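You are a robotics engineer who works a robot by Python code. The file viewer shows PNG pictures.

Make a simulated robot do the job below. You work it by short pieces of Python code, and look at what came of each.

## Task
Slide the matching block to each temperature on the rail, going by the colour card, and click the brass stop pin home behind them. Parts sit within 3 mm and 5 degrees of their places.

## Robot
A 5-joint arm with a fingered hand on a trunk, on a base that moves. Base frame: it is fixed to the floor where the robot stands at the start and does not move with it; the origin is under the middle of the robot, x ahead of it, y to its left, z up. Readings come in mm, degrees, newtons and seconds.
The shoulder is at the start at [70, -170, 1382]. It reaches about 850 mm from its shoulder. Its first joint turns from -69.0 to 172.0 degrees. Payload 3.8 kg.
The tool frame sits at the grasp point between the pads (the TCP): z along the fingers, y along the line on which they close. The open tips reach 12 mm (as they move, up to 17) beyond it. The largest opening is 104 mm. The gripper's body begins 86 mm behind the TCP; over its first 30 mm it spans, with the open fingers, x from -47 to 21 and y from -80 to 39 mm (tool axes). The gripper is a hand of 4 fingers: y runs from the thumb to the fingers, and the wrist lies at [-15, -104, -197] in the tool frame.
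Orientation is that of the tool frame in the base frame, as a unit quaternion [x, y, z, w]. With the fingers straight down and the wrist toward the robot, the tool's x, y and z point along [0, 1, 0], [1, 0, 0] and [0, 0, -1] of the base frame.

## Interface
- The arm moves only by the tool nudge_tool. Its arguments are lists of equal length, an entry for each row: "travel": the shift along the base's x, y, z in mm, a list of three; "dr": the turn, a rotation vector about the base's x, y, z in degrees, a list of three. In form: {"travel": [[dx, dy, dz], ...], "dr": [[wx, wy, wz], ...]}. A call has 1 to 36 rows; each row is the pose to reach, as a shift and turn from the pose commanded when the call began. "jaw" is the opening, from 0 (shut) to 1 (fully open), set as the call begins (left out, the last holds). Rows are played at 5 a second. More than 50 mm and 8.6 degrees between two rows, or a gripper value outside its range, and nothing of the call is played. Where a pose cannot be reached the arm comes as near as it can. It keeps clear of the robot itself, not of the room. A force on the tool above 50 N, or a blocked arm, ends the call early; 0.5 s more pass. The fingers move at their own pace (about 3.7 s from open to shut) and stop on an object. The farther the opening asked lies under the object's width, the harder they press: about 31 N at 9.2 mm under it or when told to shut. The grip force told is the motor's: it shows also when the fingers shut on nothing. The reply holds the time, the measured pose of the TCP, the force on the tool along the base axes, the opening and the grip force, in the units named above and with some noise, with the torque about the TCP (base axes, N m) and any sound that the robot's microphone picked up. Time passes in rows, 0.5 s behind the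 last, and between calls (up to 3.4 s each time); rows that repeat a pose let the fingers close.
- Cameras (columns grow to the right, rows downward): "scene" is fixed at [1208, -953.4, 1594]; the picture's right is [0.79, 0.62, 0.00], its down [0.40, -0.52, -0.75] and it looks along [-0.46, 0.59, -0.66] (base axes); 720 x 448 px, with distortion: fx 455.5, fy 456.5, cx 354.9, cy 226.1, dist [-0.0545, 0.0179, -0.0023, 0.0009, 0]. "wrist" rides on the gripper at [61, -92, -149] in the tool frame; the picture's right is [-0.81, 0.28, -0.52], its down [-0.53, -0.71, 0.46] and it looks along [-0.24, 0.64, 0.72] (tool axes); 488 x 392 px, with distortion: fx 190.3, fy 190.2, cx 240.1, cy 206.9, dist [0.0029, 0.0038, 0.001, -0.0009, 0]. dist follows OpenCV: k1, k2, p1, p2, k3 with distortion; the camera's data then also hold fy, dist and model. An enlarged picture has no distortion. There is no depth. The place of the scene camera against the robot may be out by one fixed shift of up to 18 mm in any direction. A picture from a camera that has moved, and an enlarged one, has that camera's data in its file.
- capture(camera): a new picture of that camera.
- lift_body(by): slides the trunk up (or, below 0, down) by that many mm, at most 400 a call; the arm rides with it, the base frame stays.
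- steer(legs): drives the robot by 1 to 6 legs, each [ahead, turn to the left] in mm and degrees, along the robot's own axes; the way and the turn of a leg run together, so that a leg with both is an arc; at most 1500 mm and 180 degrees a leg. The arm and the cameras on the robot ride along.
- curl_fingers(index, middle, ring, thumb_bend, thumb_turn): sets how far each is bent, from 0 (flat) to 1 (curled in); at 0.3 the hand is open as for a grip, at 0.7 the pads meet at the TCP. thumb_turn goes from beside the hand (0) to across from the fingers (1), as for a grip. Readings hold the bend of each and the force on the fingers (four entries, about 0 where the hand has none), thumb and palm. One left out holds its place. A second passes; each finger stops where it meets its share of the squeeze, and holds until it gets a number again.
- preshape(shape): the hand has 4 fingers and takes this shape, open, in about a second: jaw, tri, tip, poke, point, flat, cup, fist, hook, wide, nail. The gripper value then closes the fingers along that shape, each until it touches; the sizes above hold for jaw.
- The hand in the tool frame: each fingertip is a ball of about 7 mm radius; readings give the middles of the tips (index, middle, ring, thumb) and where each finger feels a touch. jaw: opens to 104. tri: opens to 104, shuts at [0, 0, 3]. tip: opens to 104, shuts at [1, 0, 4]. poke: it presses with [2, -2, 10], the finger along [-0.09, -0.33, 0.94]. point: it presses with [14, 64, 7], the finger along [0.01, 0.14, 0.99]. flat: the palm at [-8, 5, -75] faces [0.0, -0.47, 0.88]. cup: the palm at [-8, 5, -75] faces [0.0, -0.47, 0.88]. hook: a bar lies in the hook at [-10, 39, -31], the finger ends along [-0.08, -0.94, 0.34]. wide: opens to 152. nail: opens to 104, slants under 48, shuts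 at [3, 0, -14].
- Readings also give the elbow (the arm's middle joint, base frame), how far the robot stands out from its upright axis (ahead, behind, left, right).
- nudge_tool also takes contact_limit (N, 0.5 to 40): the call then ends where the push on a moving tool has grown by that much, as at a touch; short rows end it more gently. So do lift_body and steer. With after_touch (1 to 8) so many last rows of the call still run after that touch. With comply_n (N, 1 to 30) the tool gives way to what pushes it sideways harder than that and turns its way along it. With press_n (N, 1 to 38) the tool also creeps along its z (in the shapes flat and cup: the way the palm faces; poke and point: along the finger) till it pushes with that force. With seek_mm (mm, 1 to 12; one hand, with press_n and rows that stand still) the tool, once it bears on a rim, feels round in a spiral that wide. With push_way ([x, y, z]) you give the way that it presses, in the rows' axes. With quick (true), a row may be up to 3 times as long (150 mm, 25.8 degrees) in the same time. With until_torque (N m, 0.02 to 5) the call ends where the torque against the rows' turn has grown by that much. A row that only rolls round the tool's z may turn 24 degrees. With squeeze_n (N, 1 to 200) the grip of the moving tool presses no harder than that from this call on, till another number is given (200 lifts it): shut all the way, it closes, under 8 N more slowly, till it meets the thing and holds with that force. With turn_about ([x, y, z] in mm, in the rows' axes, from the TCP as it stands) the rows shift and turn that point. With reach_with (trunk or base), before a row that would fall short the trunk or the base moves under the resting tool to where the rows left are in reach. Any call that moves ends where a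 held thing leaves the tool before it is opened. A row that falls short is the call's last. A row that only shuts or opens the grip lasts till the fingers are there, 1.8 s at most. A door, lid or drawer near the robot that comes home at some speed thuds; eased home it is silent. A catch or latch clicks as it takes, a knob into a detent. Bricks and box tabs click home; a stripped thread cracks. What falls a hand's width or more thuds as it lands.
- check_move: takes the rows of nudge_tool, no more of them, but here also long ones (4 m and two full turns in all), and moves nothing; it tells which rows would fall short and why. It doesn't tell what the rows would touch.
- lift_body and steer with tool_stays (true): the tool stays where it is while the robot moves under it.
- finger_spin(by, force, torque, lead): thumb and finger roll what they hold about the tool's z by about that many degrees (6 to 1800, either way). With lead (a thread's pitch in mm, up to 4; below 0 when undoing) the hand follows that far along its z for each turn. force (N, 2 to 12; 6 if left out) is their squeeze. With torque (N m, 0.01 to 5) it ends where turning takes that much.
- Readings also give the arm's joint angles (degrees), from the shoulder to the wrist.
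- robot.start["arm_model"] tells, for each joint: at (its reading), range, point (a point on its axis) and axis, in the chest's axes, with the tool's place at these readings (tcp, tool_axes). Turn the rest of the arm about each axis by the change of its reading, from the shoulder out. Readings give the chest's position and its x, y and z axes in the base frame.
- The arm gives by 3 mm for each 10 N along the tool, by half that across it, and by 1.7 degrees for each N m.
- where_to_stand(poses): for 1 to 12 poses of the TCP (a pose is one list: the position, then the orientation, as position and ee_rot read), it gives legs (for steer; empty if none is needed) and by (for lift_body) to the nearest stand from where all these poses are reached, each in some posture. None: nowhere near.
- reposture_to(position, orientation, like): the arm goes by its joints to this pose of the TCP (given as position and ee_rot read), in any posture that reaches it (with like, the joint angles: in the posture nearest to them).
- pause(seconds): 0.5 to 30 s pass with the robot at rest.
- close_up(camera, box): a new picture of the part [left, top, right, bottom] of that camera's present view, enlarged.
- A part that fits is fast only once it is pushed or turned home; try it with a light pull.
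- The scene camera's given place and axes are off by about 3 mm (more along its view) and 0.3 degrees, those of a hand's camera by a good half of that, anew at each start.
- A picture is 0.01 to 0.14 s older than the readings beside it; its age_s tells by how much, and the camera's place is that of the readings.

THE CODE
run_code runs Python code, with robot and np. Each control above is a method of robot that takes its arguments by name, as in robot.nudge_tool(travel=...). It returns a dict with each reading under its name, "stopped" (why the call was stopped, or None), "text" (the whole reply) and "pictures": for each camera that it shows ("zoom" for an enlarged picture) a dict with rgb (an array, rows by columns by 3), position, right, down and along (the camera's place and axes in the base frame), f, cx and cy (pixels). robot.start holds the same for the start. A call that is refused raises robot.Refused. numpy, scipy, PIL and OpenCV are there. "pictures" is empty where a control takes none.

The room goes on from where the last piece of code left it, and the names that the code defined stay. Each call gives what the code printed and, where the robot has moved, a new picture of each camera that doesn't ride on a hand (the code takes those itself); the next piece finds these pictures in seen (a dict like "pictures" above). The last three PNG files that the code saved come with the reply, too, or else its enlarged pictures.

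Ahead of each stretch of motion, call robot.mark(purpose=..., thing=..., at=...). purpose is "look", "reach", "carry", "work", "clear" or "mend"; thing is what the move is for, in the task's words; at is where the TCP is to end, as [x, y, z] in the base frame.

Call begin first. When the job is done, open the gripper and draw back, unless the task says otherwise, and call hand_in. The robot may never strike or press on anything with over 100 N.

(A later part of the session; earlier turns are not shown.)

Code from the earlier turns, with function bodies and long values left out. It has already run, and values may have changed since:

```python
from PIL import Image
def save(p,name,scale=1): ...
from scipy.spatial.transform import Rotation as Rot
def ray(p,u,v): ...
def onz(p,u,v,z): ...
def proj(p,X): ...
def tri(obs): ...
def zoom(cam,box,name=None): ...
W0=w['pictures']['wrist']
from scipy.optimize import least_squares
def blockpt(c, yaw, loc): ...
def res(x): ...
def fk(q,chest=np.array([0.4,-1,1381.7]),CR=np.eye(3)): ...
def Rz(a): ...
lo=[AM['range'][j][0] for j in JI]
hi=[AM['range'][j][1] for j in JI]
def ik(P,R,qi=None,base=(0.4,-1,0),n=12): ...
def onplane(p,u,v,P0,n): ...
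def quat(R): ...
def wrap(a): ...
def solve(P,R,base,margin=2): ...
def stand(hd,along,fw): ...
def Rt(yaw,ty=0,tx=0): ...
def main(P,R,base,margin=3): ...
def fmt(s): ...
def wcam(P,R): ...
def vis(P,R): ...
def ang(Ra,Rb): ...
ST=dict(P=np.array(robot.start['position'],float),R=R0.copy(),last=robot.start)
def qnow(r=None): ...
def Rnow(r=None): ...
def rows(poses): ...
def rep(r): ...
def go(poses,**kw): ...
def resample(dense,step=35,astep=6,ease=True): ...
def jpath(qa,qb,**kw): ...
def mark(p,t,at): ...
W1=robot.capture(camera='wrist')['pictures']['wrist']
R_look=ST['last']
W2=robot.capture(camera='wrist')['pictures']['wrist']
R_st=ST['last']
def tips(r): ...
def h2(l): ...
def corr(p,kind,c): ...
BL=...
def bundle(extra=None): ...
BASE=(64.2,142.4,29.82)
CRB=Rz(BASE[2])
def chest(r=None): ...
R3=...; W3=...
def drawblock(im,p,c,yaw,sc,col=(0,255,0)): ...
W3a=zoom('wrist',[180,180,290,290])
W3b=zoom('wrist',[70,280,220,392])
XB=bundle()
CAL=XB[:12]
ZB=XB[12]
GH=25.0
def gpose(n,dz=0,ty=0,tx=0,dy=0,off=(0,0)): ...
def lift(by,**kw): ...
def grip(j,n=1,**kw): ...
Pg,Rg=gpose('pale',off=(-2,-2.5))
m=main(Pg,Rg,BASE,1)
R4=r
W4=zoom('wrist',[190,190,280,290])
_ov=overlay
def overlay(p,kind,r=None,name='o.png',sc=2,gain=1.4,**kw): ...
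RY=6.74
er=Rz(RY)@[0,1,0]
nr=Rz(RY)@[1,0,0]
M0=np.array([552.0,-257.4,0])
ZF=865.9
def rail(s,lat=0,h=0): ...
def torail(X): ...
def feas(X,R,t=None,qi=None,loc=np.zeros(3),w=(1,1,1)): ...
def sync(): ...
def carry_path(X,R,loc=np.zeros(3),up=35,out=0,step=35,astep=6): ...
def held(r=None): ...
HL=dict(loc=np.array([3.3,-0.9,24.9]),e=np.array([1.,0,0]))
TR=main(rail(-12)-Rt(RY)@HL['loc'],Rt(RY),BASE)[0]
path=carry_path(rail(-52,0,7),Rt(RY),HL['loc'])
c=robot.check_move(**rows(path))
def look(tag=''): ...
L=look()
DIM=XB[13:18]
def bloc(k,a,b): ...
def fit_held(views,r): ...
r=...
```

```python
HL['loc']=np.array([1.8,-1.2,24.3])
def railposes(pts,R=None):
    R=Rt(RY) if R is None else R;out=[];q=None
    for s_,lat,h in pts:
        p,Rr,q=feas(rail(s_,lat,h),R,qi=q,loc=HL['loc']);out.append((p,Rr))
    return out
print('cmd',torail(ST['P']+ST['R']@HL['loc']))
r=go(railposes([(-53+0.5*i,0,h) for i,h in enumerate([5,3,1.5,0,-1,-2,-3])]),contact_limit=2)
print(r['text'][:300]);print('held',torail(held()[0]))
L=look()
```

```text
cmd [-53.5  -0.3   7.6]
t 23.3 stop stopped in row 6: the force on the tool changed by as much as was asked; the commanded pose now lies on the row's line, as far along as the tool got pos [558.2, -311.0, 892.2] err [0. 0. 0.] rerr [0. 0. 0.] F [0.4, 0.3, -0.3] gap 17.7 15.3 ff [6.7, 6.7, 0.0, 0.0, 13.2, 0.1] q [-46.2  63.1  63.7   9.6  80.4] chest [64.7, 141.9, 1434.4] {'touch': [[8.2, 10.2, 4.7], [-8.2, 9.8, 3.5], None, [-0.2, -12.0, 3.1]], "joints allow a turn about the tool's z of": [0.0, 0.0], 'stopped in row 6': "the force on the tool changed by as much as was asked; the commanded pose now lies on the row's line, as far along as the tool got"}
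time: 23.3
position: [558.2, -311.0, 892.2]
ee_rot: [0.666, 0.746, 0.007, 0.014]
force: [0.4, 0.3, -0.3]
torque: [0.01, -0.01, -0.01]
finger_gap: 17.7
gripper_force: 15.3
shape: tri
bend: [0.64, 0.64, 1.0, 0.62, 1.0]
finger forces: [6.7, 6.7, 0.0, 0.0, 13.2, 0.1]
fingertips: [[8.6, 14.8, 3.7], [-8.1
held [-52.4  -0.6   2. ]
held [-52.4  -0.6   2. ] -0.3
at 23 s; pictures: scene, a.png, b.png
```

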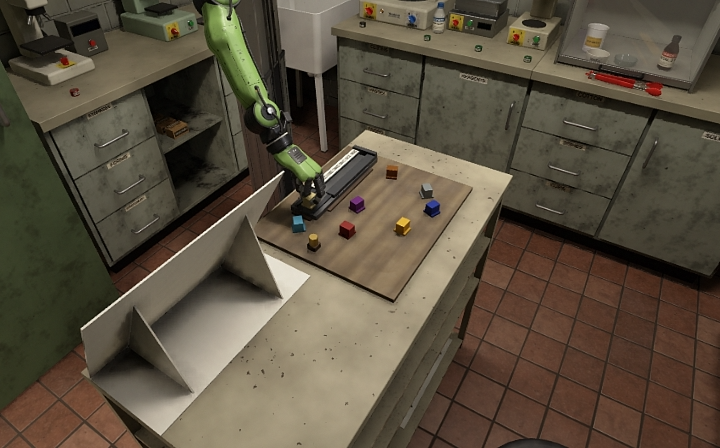

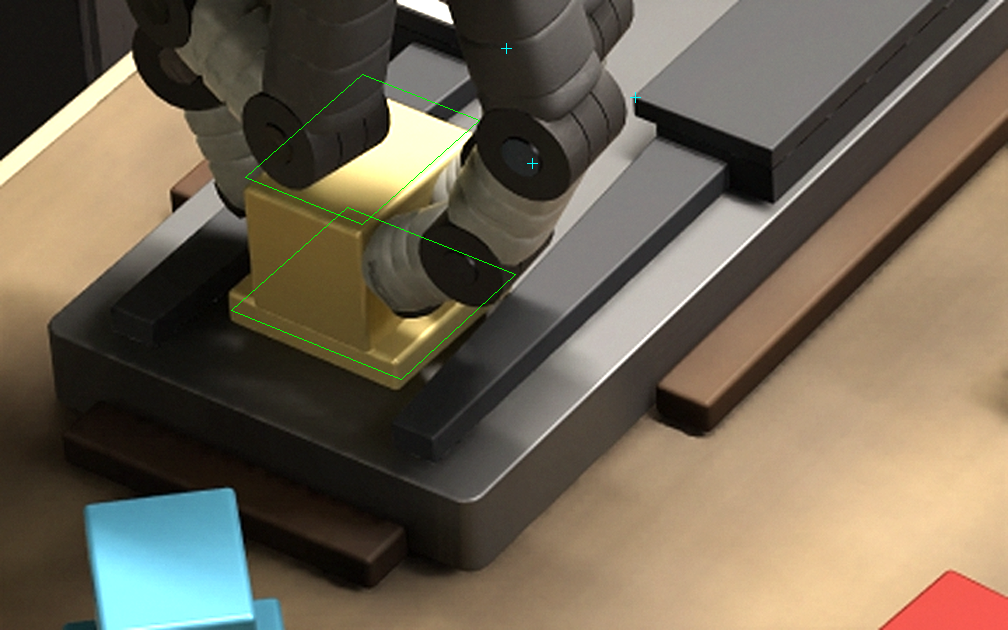

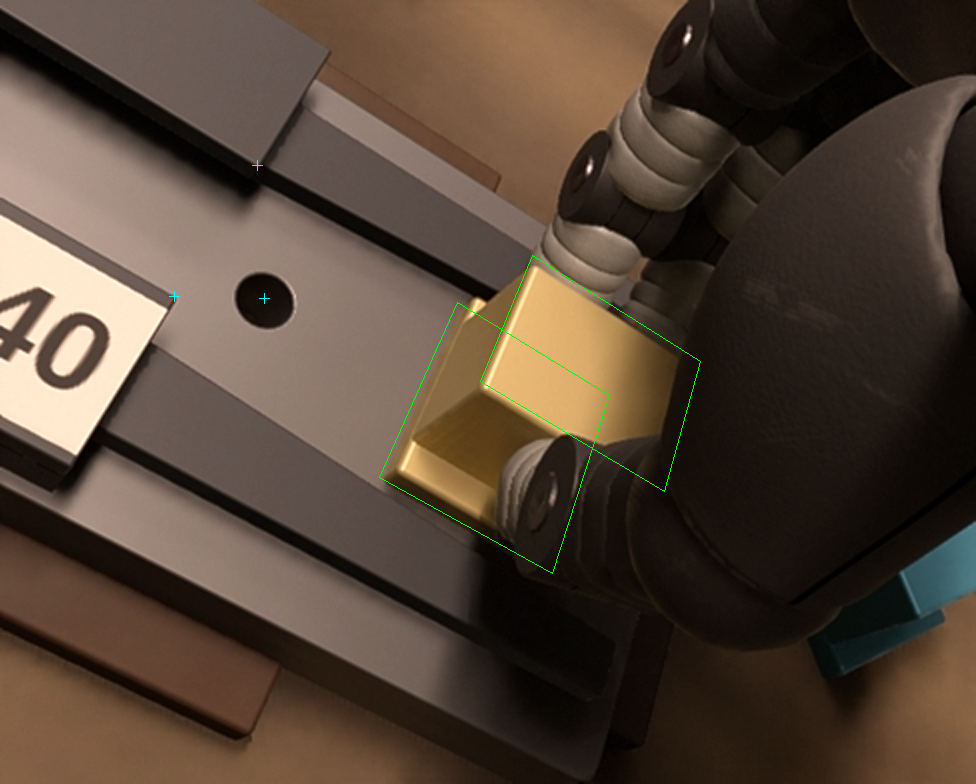

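```python
CS=[]
def camM(p): return np.array([p['right'],p['down'],p['along']]).T
def addcs(p,r): CS.append((camM(p).T@(np.array(r['position'])-p['position']),camM(p).T@Rnow(r)))
for p,r in[(W0,robot.start),(W1,R_look),(W2,R_st),(W3,R3),(W4,R4),(L[1],ST['last'])]: addcs(p,r)
def tcp_from(p):
    M=camM(p);return p['position']+M@np.mean([c[0] for c in CS],0),Rot.from_matrix(M@Rot.from_matrix([c[1] for c in CS]).mean().as_matrix()).as_matrix()
def true(add=True):
    p=robot.capture(camera='wrist')['pictures']['wrist']
    if add and ST.get('cs_t')!=ST['last']['time']: addcs(p,ST['last']);ST['cs_t']=ST['last']['time']
    return tcp_from(p)
print(np.array([c[0] for c in CS]))
for p in(W0,W1,W3,W4,L[1]):print(tcp_from(p)[0])
P,R=true();print(P,torail(P+R@HL['loc']),Rot.from_matrix(Rt(RY).T@R).as_rotvec(degrees=True))
def fit_world(views):
    def res(x):
        Rb=Rt(RY)@Rot.from_rotvec(x[3:],degrees=True).as_matrix();o=[]
        for p,k,sc,pts in views:
            q=corr(p,k,CAL);X=np.array([rail(*x[:3])+Rb@bloc(*t[:3]) for t in pts])
            o+=list((proj(q,X)-((np.array([t[3:] for t in pts])+.5)/sc-.5)).ravel())
        return np.r_[o,x[3:]/5]
    s=least_squares(res,np.r_[-50,0,0,0,0,0]);print(s.x,np.std(s.fun));return s.x
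x=fit_world([(L[0],'s',1.4,[('t',-1,-1,245,188),('t',-1,1,362,234),('t',1,1,477,133),('b',-1,-1,230,321),('b',-1,1,398,390)]),(L[1],'w',2,[('t',1,1,532,264),('t',1,-1,483,388),('b',1,-1,387,481),('f',1,1,476,299)])])
print(R.T@(rail(*x[:3])-P))
```

```text
[[ -1.8  36.7 181.9]
 [ -1.3  36.6 182.3]
 [ -1.8  35.6 181.3]
 [ -0.7  35.  179.3]
 [  0.5  36.1 182. ]
 [ -2.2  35.2 180.2]]
[ 422.9 -264.3 1055.4]
[ 330.  -465.9 1050.5]
[ 640.6 -336.6  918.9]
[ 638.5 -336.7  876.9]
[ 558.8 -312.3  891.8]
[ 558.7 -312.1  891.8] [-53.7  -0.3   1.6] [-1.6 -0.8  0.2]
[-53.9  -0.2   0.8  -0.   -1.1  -0. ] 0.3105586726432005
[ 1.5 -1.1 25.1]
at 23 s; pictures: none, as the robot has not moved
```

```python
HL['loc']=np.array([1.5,-1.1,25.1])
def sync():
    ST['P'],ST['R']=true()
def held(r=None):
    P,R=true();e=R@HL['e'];return P+R@HL['loc'],np.degrees(np.arctan2(e[1],e[0]))
sync()
path=railposes([(s_,0,0.4) for s_ in np.linspace(-49,16,14)])
mark('work','pale straw block',path[-1][0])
r=go(path,contact_limit=5)
L=look()
```

```text
t 24.5 stop stopped in row 4: the force on the tool changed by as much as was asked; the commanded pose now lies on the row's line, as far along as the tool got pos [558.4, -303.4, 890.7] err [0. 0. 0.] rerr [0. 0. 0.] F [-0.2, -1.4, 0.4] gap 17.7 15.3 ff [7.3, 6.3, 0.0, 0.0, 13.9, 0.0] q [-46.1  62.7  65.5   7.4  80.4] chest [64.8, 142.4, 1437.8] {'touch': [[9.8, 11.2, 3.5], [-9.1, 9.5, 3.9], None, [0.1, -11.6, 1.9]], "joints allow a turn about the tool's z of": [0.0, 0.0], 'stopped in row 4': "the force on the tool changed by as much as was asked; the commanded pose now lies on the row's line, as far along as the tool got"}
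held [-45.8   1.4   1.1] -0.9
at 25 s; pictures: scene, a.png, b.png
```

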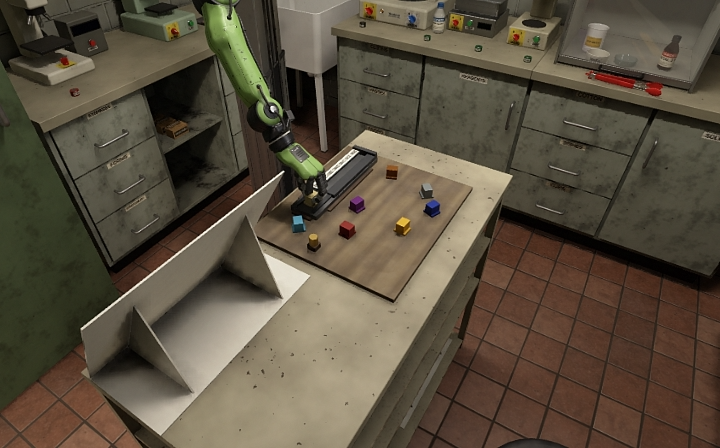

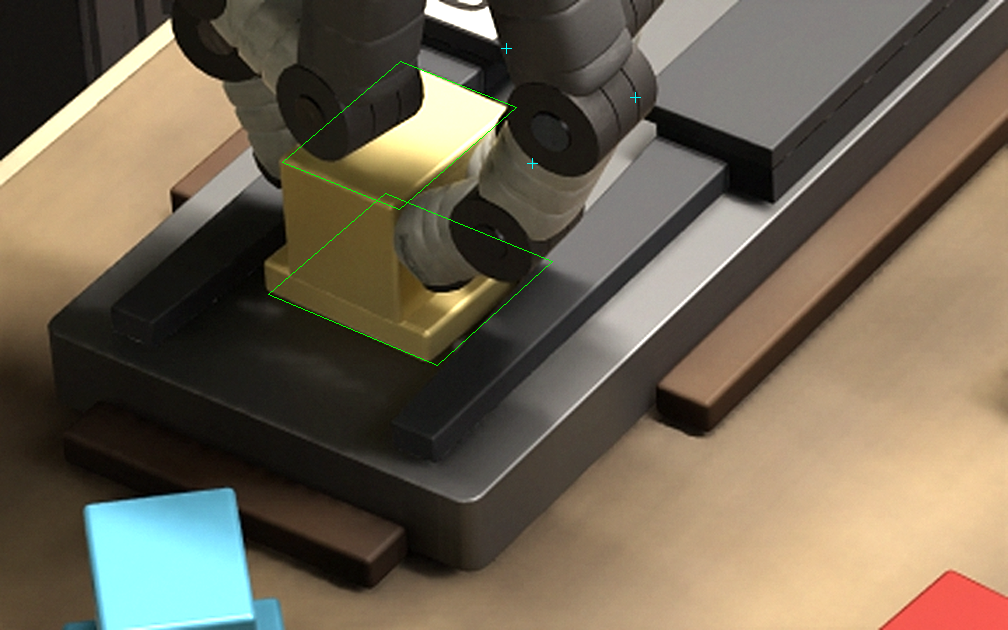

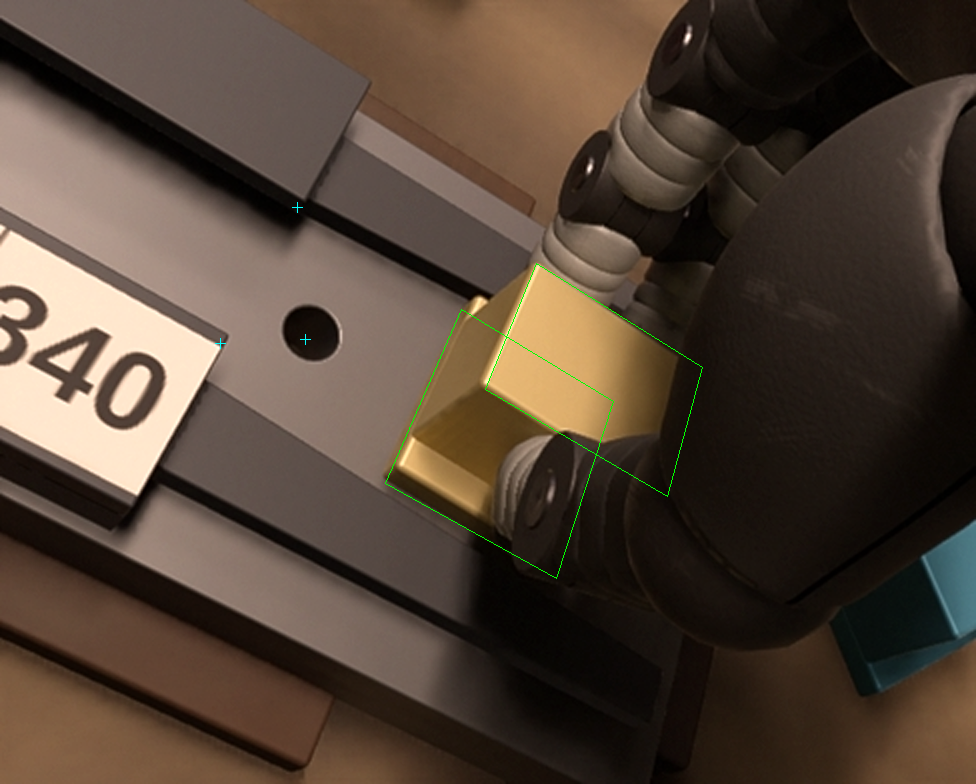

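```python
sync();c0=torail(ST['P']+ST['R']@HL['loc']);print(c0)
path=railposes([(s_,c0[1]-0.5,c0[2]+0.9) for s_ in np.linspace(c0[0]+4,16,13)])
r=go(path,contact_limit=9)
L=look()
```

```text
[-45.8   1.4   1.1]
t 27.8 stop None pos [550.6, -244.7, 891.9] err [-2.  -1.9 -1. ] rerr [0.2 0.1 0.1] F [0.9, -0.1, -1.6] gap 17.2 14.9 ff [7.3, 6.6, 0.0, 0.1, 13.1, 0.0] q [-49.9  65.3  79.3  -3.7  83.6] chest [65.4, 141.9, 1434.7] {'touch': [[8.6, 10.3, 3.7], [-8.4, 10.2, 3.5], None, [0.4, -12.3, 3.0]], "joints allow a turn about the tool's z of": [10.0, 0.0]}
held [15.7 -1.4  1.2] 0.2
at 28 s; pictures: scene, a.png, b.png
```

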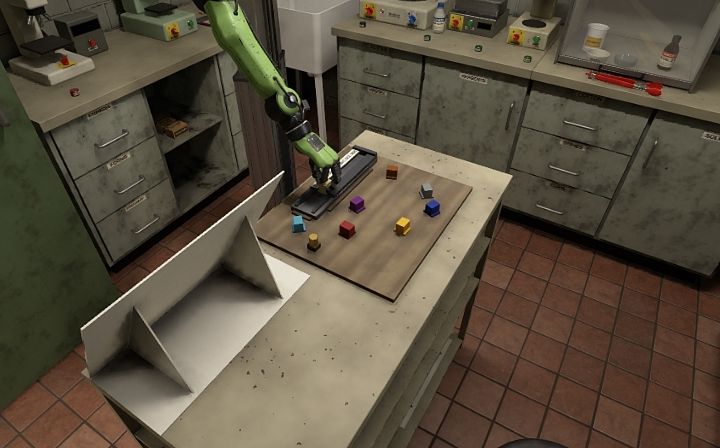

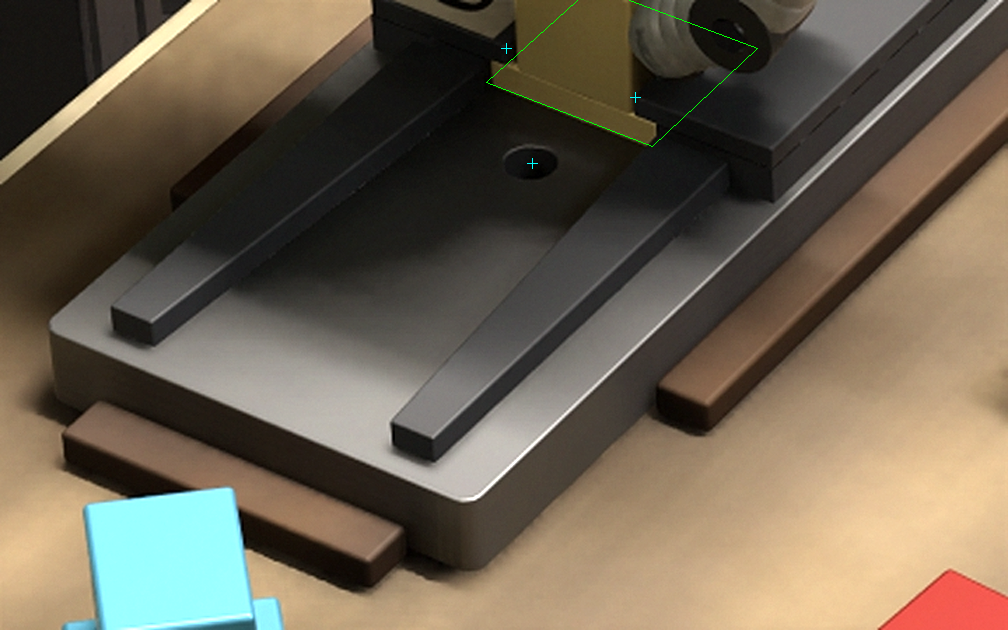

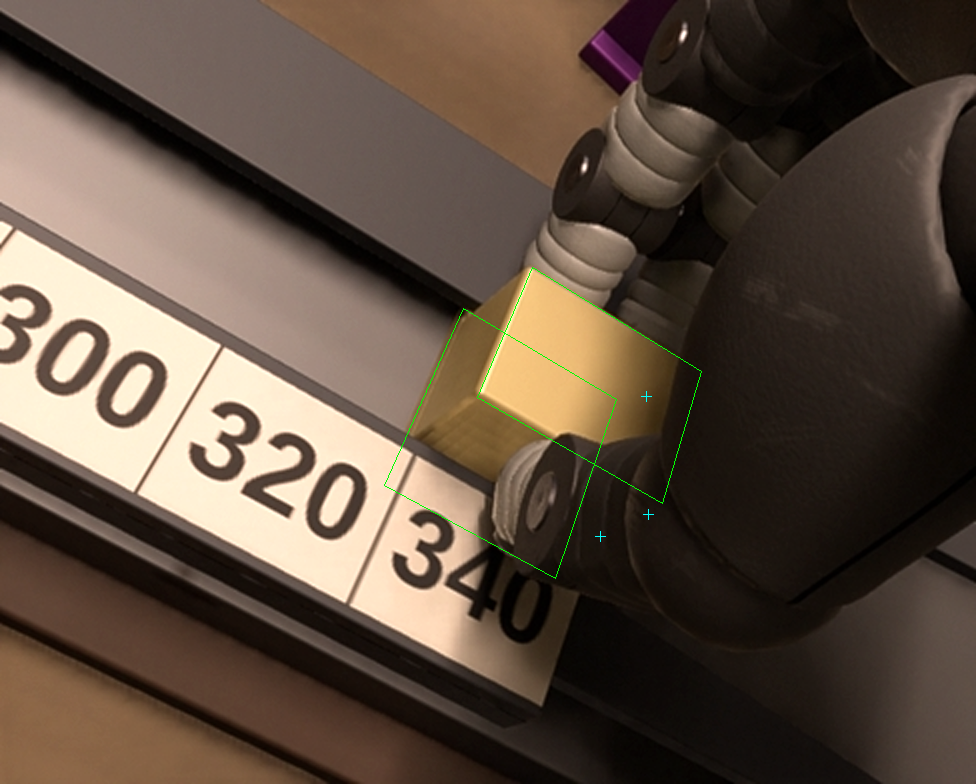

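```python
ST['P']=rail(15.7,-0.8,1.3)-ST['R']@HL['loc']
sb=zoom('scene',[300,175,360,213])
def release(name,j=0.35):
    mark('clear',name,ST['P']);return grip(j)
def hover(n,name,**kw):
    Pg,Rg=gpose(n,**kw);m=main(Pg,Rg,BASE,1);print('grasp',Pg,fmt(m))
    ST['g']=(Pg,Rg,m[0])
    path=carry_path(Pg+[0,0,ST['t']-m[0]],Rg,up=0,out=60,step=42,astep=7)
    print(np.array([torail(p) for p,R in path]).round().tolist())
    c=robot.check_move(**rows(path))
    if 'every row' not in c['text']: print(c['text']);return None
    mark('reach',name,Pg);return go(path)
release('pale straw block')
sa=zoom('scene',[300,175,360,213])
Image.fromarray(np.clip(np.vstack([sb['rgb'],sa['rgb']])*2.0,0,255).astype(np.uint8)).save('c.png')
r=hover('yellow','straw block')
P,R=true();print(P-ST['P'])
overlay(robot.capture(camera='wrist')['pictures']['wrist'],'w',r,'b.png');
```

```text
t 29.4 stop None pos [552.2, -242.7, 891.9] err [ 1.2  0.6 -0.4] rerr [0.3 0.1 0.1] F [0.4, 0.0, -0.2] gap 37.0 0.0 ff [0.1, 0.0, 0.0, 0.1, 0.0, 0.1] q [-50.   65.4  79.3  -3.6  83.8] chest [65.0, 142.2, 1434.7] {'mean force': [0.21, -0.23, -0.71], "joints allow a turn about the tool's z of": [10.0, 0.0]}
grasp [ 787.8 -234.9  877.3] (-162, [-62, 109, 58, 15, 132], 0.63)
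[[9.0, 4.0, 37.0], [-2.0, 19.0, 61.0], [-13.0, 46.0, 88.0], [-19.0, 77.0, 113.0], [-21.0, 108.0, 135.0], [-21.0, 141.0, 158.0], [-18.0, 173.0, 180.0], [-12.0, 206.0, 204.0], [-8.0, 228.0, 220.0], [-5.0, 237.0, 227.0]]
t 31.9 stop None pos [787.2, -233.9, 1091.2] err [-0.6  1.  -1.6] rerr [0.3 0.7 0.2] F [-0.3, -0.2, 0.6] gap 37.0 0.1 ff [0.0, 0.0, 0.0, 0.0, 0.0, 0.1] q [-61.9 109.4  58.4  15.3 132.2] chest [65.0, 142.2, 1435.0] {"joints allow a turn about the tool's z of": [0.0, 0.0]}
[1.  1.4 0.2]
at 32 s; pictures: scene, c.png, b.png
```

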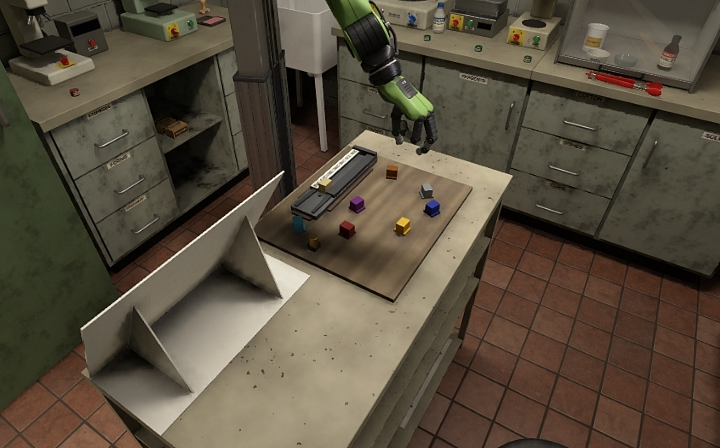

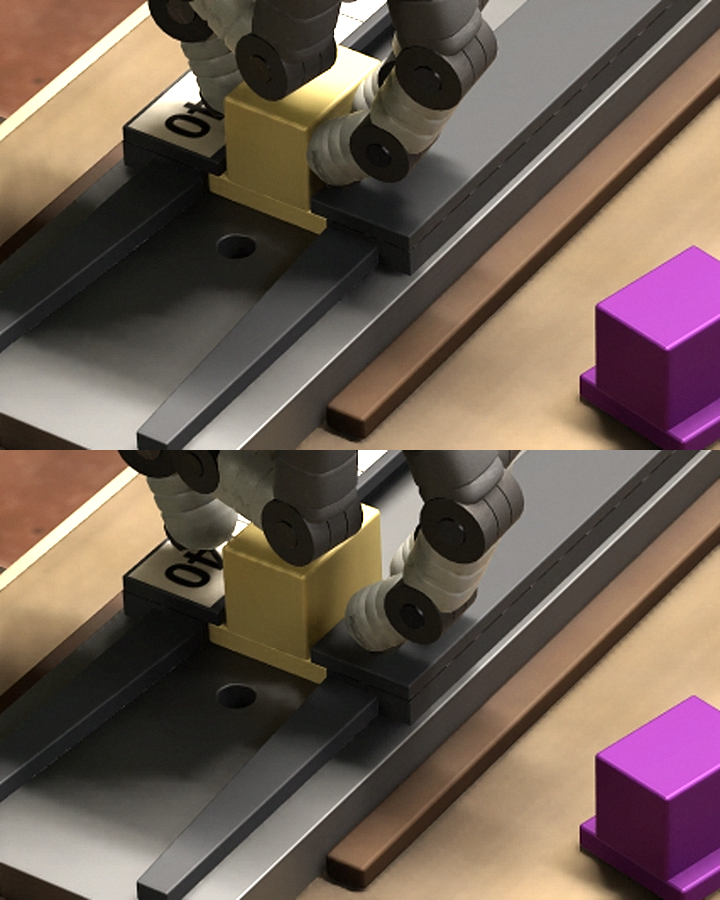

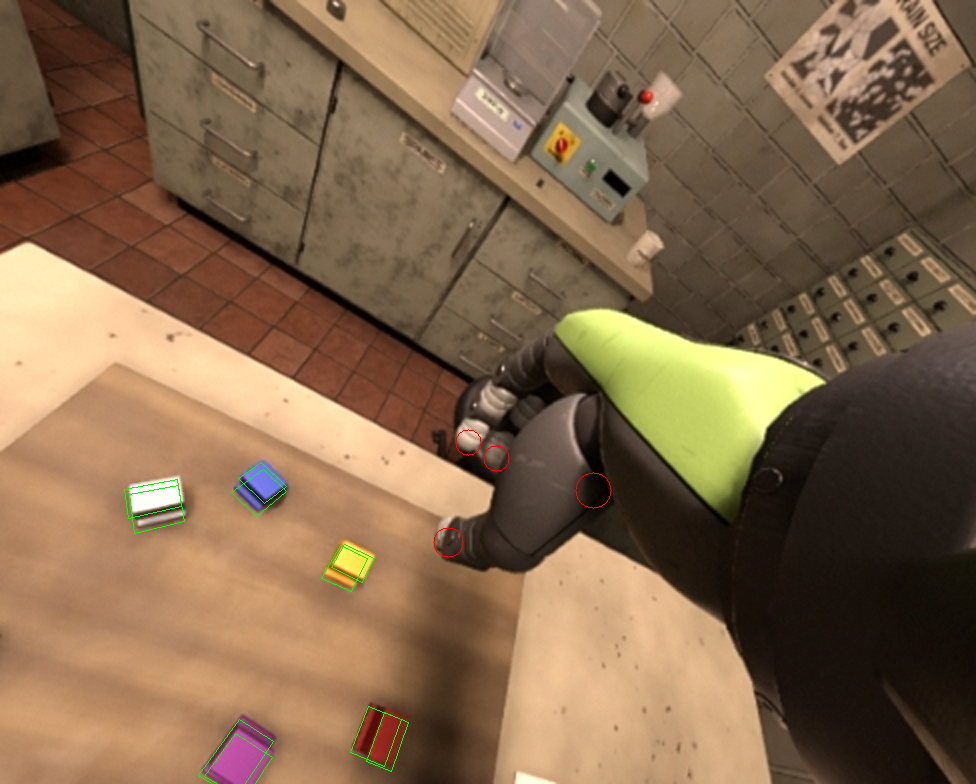

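```python
def blend(k=0.35):
    P,R=true();Pm=(P+np.array(ST['last']['position']))/2
    e=Rot.from_matrix(R@ST['R'].T).as_rotvec()
    print('  blend',Pm-ST['P'],np.degrees(e))
    ST['P']=ST['P']+k*(Pm-ST['P']);ST['R']=Rot.from_rotvec(k*e).as_matrix()@ST['R']
def pick(n,name,dz=0):
    Pg,Rg,tg=ST['g'];blend()
    mark('reach',name,Pg+[0,0,dz])
    r=lift(Pg[2]+dz-ST['P'][2])
    if r['stopped']:return False
    blend()
    r=grip(0.0,squeeze_n=15)
    x,y,a=BL[n];loc=ST['R'].T@(np.array([x,y,ZB])-ST['P']);print('loc',loc,r['fingertips'])
    loc[1]=-1.1;HL['loc']=loc
    return 15<r['finger_gap']<23 and min(r['finger forces'][:2])>2
def carry(name,R=None,h=7):
    R=Rt(RY) if R is None else R
    tr=main(rail(-20)-R@HL['loc'],R,BASE)[0]
    mark('carry',name,rail(-52)-R@HL['loc'])
    r=lift(tr-ST['t'])
    if r['stopped']:return False
    blend()
    path=carry_path(rail(-54,0,h),R,HL['loc'],up=45,step=42,astep=7);print(np.array([torail(p+Rr@HL['loc']) for p,Rr in path]).round().tolist())
    c=robot.check_move(**rows(path))
    if 'every row' not in c['text']: print(c['text']);return False
    r=go(path);blend();return r['stopped'] is None
def held(r=None):
    P,R=ST['P'],ST['R'];e=R@HL['e'];return P+R@HL['loc'],np.degrees(np.arctan2(e[1],e[0]))
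if pick('yellow','straw block',0.6): carry('straw block')
GH=25.6
L=look()
```

```text
blend [ 0.2  1.2 -0.7] [0.3 0.4 0.1]
t 34.8 stop None pos [787.0, -233.9, 877.5] err [-0.9  0.6 -0.4] rerr [0.2 0.3 0.2] F [0.5, -0.2, 1.1] gap 37.0 0.1 ff [0.0, 0.0, 0.0, 0.0, 0.0, 0.0] q [-61.8 109.3  58.2  15.6 132.2] chest [64.3, 143.4, 1219.6] {}
  trunk -161.2606783749656 -161.0
  blend [-0.5  0.4  0.2] [0.2 0.3 0.1]
t 36.5 stop None pos [787.5, -234.2, 876.8] err [-0.2  0.2 -1.2] rerr [0.1 0.2 0.2] F [0.1, 0.5, -0.3] gap 18.9 15.1 ff [6.4, 6.4, 0.1, 0.0, 12.8, 0.0] q [-61.8 109.3  58.3  15.5 132.1] chest [64.7, 143.3, 1219.5] {'mean force': [0.12, -0.15, 0.04], 'touch': [[9.4, 9.5, 4.5], [-8.4, 9.5, 3.5], None, [0.0, -11.5, 3.3]], "joints allow a turn about the tool's z of": [0.0, 0.0]}
loc [-0.1 -0.3 25.7] [[9.1, 15.7, 3.7], [-8.5, 13.4, 2.9], [-25.6, -6.2, -61.1], [-0.5, -17.2, 3.6]]
t 39.3 stop None pos [785.1, -233.9, 1091.3] err [-2.6  0.5 -0.9] rerr [0.1 0.2 0.2] F [-0.5, 0.2, -1.8] gap 18.4 15.4 ff [6.8, 6.7, 0.0, 0.0, 13.5, 0.0] q [-61.8 109.2  58.6  15.3 132. ] chest [65.4, 143.0, 1434.5] {'touch': [[9.4, 9.8, 5.1], [-8.8, 9.7, 2.0], None, [-0.1, -11.7, 3.1]]}
  trunk 52.97231173932795 53.0
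  blend [-2.2  0.6 -0.7] [0.2 0.2 0.2]
[[-12.0, 223.0, 193.0], [-25.0, 199.0, 177.0], [-39.0, 168.0, 157.0], [-50.0, 136.0, 136.0], [-59.0, 105.0, 115.0], [-64.0, 73.0, 92.0], [-66.0, 42.0, 68.0], [-63.0, 16.0, 41.0], [-57.0, 2.0, 18.0], [-54.0, -0.0, 7.0]]
t 41.8 stop None pos [558.9, -309.3, 898.1] err [-0.3  1.4 -0.5] rerr [0.2 0.  0. ] F [0.3, -0.5, -1.8] gap 17.7 14.8 ff [6.1, 6.6, 0.0, 0.0, 12.6, 0.1] q [-48.5  65.4  65.2   9.5  83.4] chest [64.9, 143.3, 1434.2] {'touch': [[9.3, 9.9, 3.9], [-9.2, 9.7, 3.4], None, [0.3, -12.1, 2.7]], "joints allow a turn about the tool's z of": [0.0, 0.0]}
  blend [-0.1  0.4 -0.6] [0.2 0.2 0.1]
held [-53.8  -0.1   6.8] -0.1
at 42 s; pictures: scene, a.png, b.png
```

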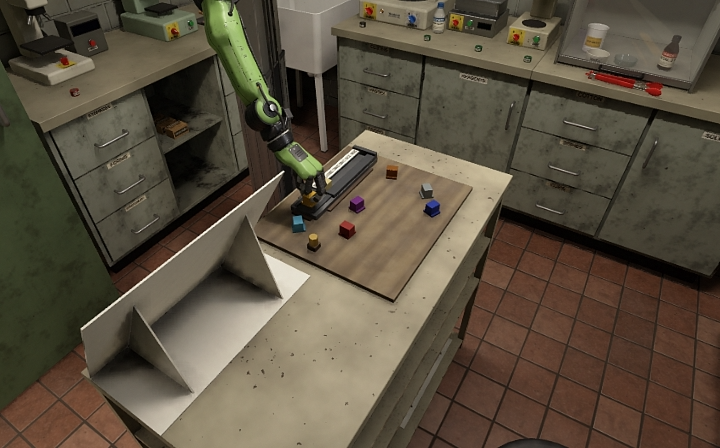

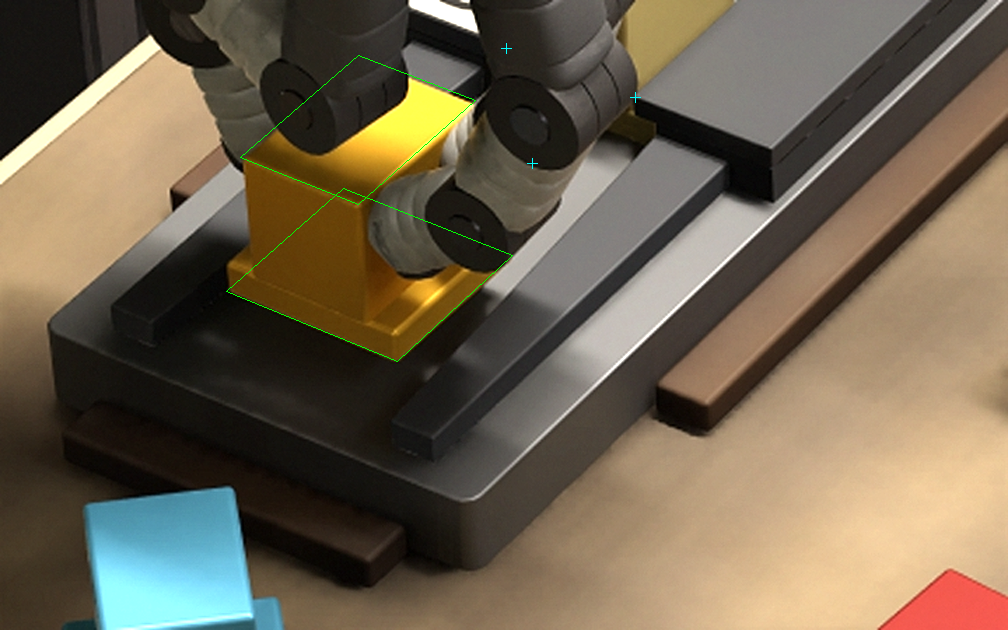

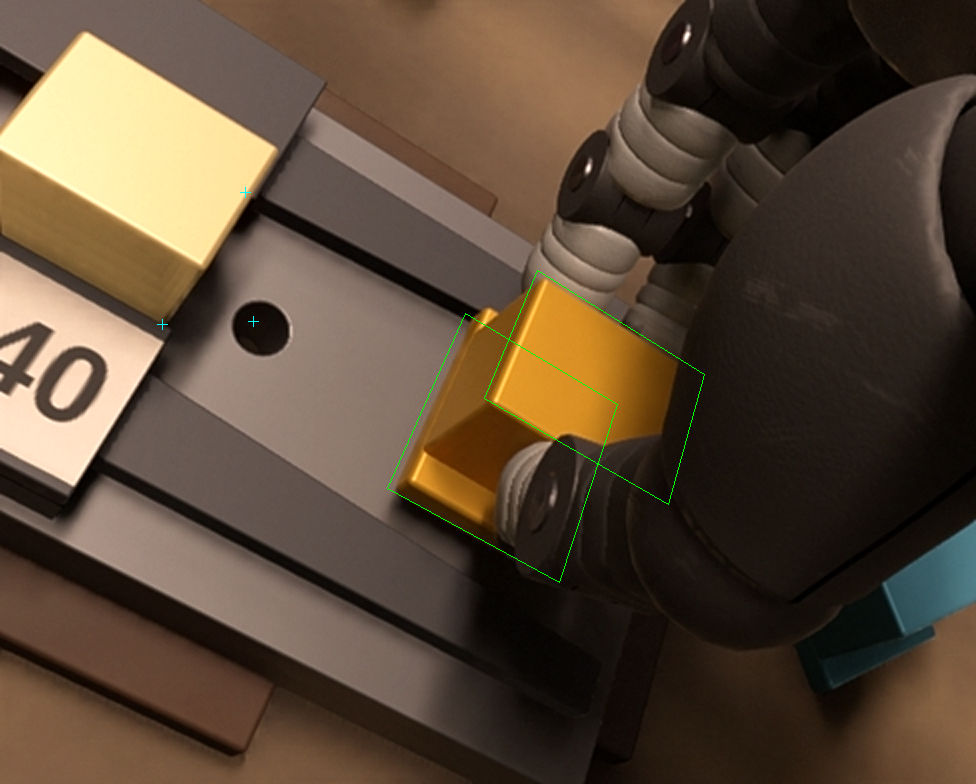

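```python
def fixw(p,u,v,X=None,sc=2):
    X=rail(-11.3,0,0) if X is None else X
    o,d=ray(corr(p,'w',CAL),(u+.5)/sc-.5,(v+.5)/sc-.5);e=(X-o)-d*((X-o)@d)
    q=dict(p);q['position']=p['position']+e;return q
def slide(name,x,s_end=16,R=None,h=1.5,limit=12):
    ST['P']=rail(*x[:3])-ST['R']@HL['loc']
    s0=x[0]
    pts=[(s0+1,0,h+(x[2]-h)*0.4),(s0+4,0,h+0.3)]+[(s_,0,h) for s_ in np.linspace(s0+8.5,s_end,int(np.ceil((s_end-s0-8.5)/4.9))+1)]
    path=railposes(pts,R)
    mark('work',name,path[-1][0]);r=go(path,contact_limit=limit);print(r['torque']);return r
x=fit_world([(L[0],'s',1.4,[('t',-1,-1,243,158),('t',-1,1,360,204),('t',1,1,475,102),('b',-1,-1,228,291),('b',-1,1,397,361)]),(fixw(L[1],262,328),'w',2,[('t',1,1,543,277),('t',1,-1,494,403),('b',1,-1,398,494),('f',1,1,487,309)])])
if abs(x[2]-7)<1.5 and abs(x[1])<1.5:
    r=slide('straw block',x)
    L=look()
```

```text
[-53.9   0.1   6.8   0.2  -0.4   0.1] 0.4464768078109863
t 45.3 stop None pos [551.4, -242.2, 891.7] err [-0.3 -1.  -1.4] rerr [-0.1 -0.1  0.4] F [0.2, -1.6, -3.0] gap 16.9 15.3 ff [6.1, 7.1, 0.1, 0.0, 12.9, 0.1] q [-49.9  65.4  79.8  -4.4  83.3] chest [65.2, 142.1, 1437.4] {'touch': [[8.7, 10.1, 3.8], [-7.8, 9.3, 3.0], None, [-0.1, -12.5, 3.7]], "joints allow a turn about the tool's z of": [20.0, 0.0]}
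[0.03, -0.03, 0.01]
held [16.   0.   1.5] 0.1
at 45 s; pictures: scene, a.png, b.png
```

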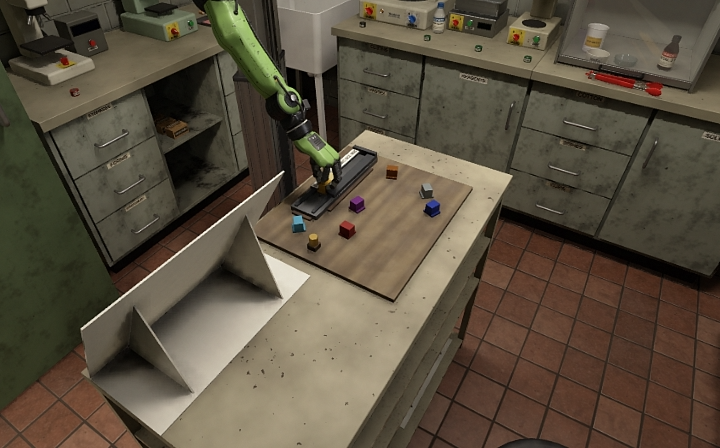

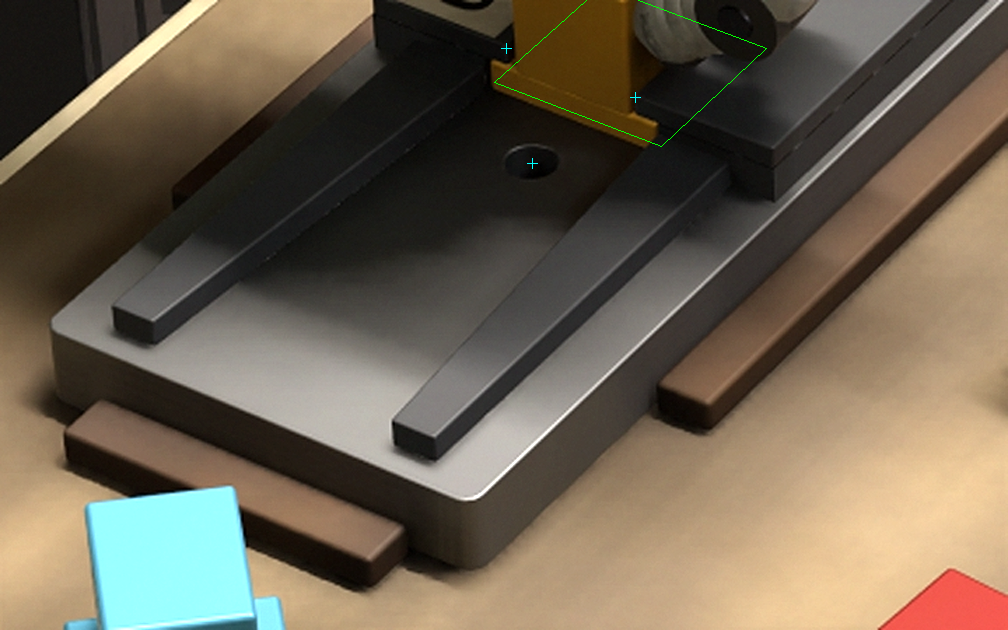

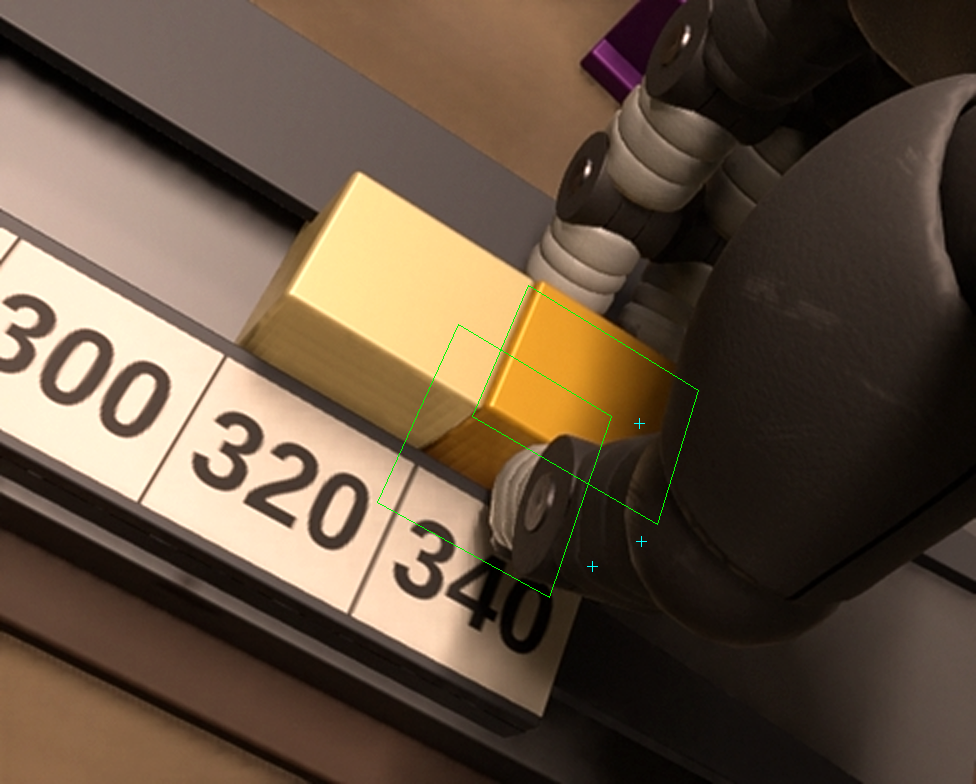

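```python
release('straw block');blend()
r=hover('brown','brown block')
if r: overlay(robot.capture(camera='wrist')['pictures']['wrist'],'w',r,'b.png');
```

```text
t 46.6 stop None pos [551.6, -241.9, 892.2] err [-0.1 -0.7 -0.9] rerr [-0.1 -0.3  0.2] F [0.0, 0.1, -0.2] gap 35.4 0.1 ff [0.1, 0.1, 0.1, 0.0, 0.0, 0.0] q [-49.7  65.2  79.8  -4.4  83.1] chest [64.8, 142.6, 1437.4] {'mean force': [0.03, -0.37, -0.8], "joints allow a turn about the tool's z of": [20.0, 0.0]}
  blend [ 0.4 -0.2 -0.9] [-0.1 -0.3  0.2]
grasp [638.3 -64.9 877.9] (-51, [0, 37, 100, -101, 91], 0.8)
[[13.0, 7.0, 37.0], [11.0, 29.0, 47.0], [12.0, 50.0, 51.0], [14.0, 67.0, 53.0], [18.0, 82.0, 56.0], [24.0, 94.0, 59.0], [33.0, 103.0, 62.0], [46.0, 110.0, 67.0], [63.0, 115.0, 72.0], [86.0, 117.0, 79.0], [113.0, 117.0, 88.0], [146.0, 114.0, 101.0], [171.0, 110.0, 112.0], [181.0, 108.0, 116.0]]
t 50.0 stop None pos [637.4, -65.4, 981.7] err [-0.9 -0.5 -0.7] rerr [ 0.2 -0.2 -0.1] F [-0.4, 0.3, 0.5] gap 35.7 0.0 ff [0.1, 0.0, 0.0, 0.0, 0.1, 0.0] q [  -0.5   36.9  100.5 -100.9   91.7] chest [64.7, 142.9, 1435.9] {"joints allow a turn about the tool's z of": [0.0, 0.0]}
at 50 s; pictures: scene, b.png
```

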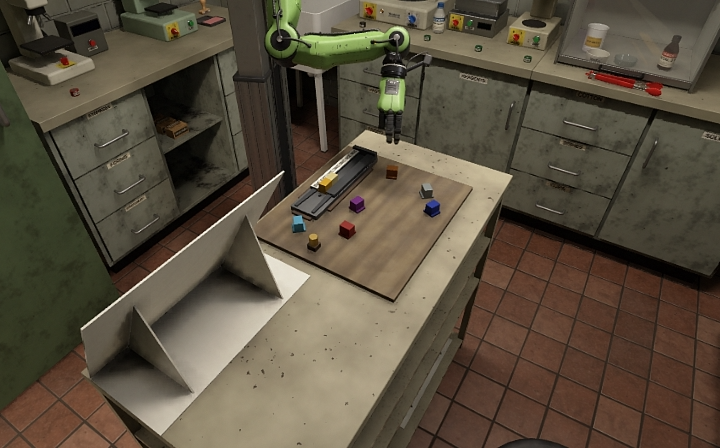

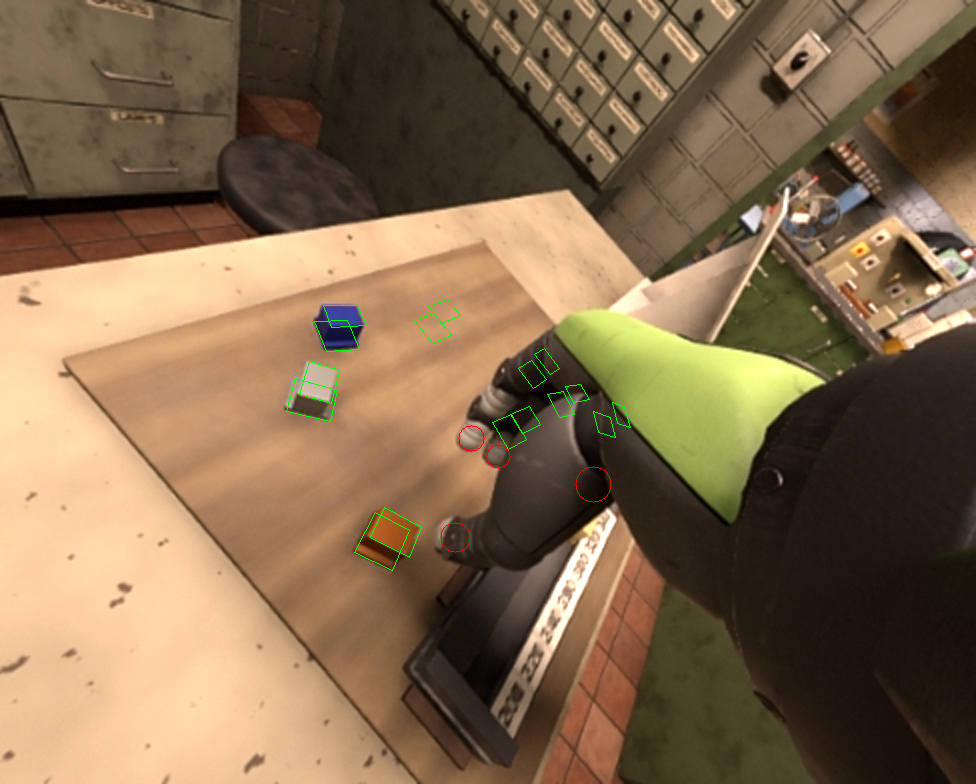

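```python
def carry_path(X,R,loc=np.zeros(3),up=35,out=0,step=35,astep=6):
    ch,CR=chest();qa=feas(ST['P'],ST['R'])[2]
    m=main(X-R@loc,R,BASE,0);qb=feas(X,R,qi=m[1] if m else None,loc=loc)[2]
    Xa=ST['P']+ST['R']@loc
    X2=X+[0,0,up] if up else X+(Xa-X)*[.3,.3,.15]
    X1=Xa+[0,0,out] if out else Xa+(X2-Xa)/3
    dense=[]
    for s in np.linspace(0,1,120):
        qj=qa+(qb-qa)*(0.4*s+0.6*(3*s*s-2*s**3))
        Xs=(1-s)**3*Xa+3*s*(1-s)**2*X1+3*s*s*(1-s)*X2+s**3*X
        dense.append(feas(Xs,fk(qj,ch,CR)[1],qi=qj,loc=loc)[:2])
    return resample(dense,step,astep)
for n in('pale','yellow'):BL.pop(n)
if pick('brown','brown block'): carry('brown block')
L=look()
```

```text
blend [-0.6  0.5  0. ] [ 0.2 -0.  -0.1]
t 51.7 stop None pos [637.1, -64.6, 878.9] err [-1.   0.1  1. ] rerr [ 0.   0.1 -0.2] F [-0.3, -0.4, 0.7] gap 35.7 0.1 ff [0.0, 0.0, 0.0, 0.1, 0.1, 0.1] q [  -0.3   36.9  100.5 -101.3   91.4] chest [65.7, 142.0, 1330.6] {}
  trunk -51.47523842508775 -51.0
  blend [-1.2  1.3  1. ] [-0.1  0.2 -0.1]
t 53.2 stop None pos [638.1, -63.4, 876.4] err [ 0.4  0.8 -1.9] rerr [ 0.1  0.1 -0.1] F [0.0, -0.6, 0.3] gap 17.6 15.5 ff [7.2, 6.1, 0.0, 0.0, 13.1, 0.0] q [  -0.3   36.9  100.4 -101.2   91.4] chest [66.0, 141.8, 1330.6] {'mean force': [0.23, -0.3, 0.35], 'touch': [[8.4, 11.1, 4.1], [-10.0, 10.7, 3.6], None, [-0.7, -11.1, 3.0]], "joints allow a turn about the tool's z of": [0.0, 0.0]}
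loc [ 0.8  0.3 25.9] [[9.1, 15.8, 4.0], [-7.9, 16.0, 2.8], [-25.1, -7.6, -59.2], [0.0, -15.6, 2.0]]
t 55.0 stop None pos [636.9, -64.9, 981.3] err [-0.8 -0.7 -1.5] rerr [-0.1  0.2 -0.1] F [0.4, -0.4, -1.5] gap 17.6 15.1 ff [7.0, 6.1, 0.0, 0.0, 13.2, 0.0] q [  -0.3   36.9  100.5 -101.3   91.4] chest [64.9, 141.5, 1435.0] {'touch': [[9.2, 10.2, 4.1], [-9.3, 10.4, 3.9], None, [-0.5, -11.1, 3.1]]}
  trunk 53.039132791248306 53.0
  blend [-0.   0.1 -1.8] [ 0.   0.1 -0.1]
[[168.0, 101.0, 88.0], [140.0, 88.0, 83.0], [112.0, 76.0, 78.0], [86.0, 64.0, 73.0], [62.0, 53.0, 68.0], [41.0, 43.0, 62.0], [19.0, 33.0, 56.0], [-1.0, 24.0, 49.0], [-17.0, 17.0, 43.0], [-31.0, 11.0, 36.0], [-38.0, 7.0, 31.0], [-47.0, 3.0, 23.0], [-53.0, 1.0, 14.0], [-54.0, -0.0, 7.0]]
t 58.4 stop None pos [558.2, -311.4, 897.9] err [-1.1  0.2 -1. ] rerr [-0.  -0.4 -0.1] F [0.3, -0.3, -0.8] gap 17.5 15.0 ff [7.0, 6.1, 0.0, 0.1, 13.2, 0.0] q [-47.7  64.6  64.5   9.7  82.3] chest [64.1, 141.9, 1436.6] {'touch': [[9.2, 11.7, 3.9], [-9.0, 10.6, 3.2], None, [-0.2, -10.5, 3.3]], "joints allow a turn about the tool's z of": [0.0, 0.0]}
  blend [-0.6 -1.  -0.2] [-0.1 -0.3 -0.1]
held [-54.4  -0.2   6.9] -0.1
at 58 s; pictures: scene, a.png, b.png
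```

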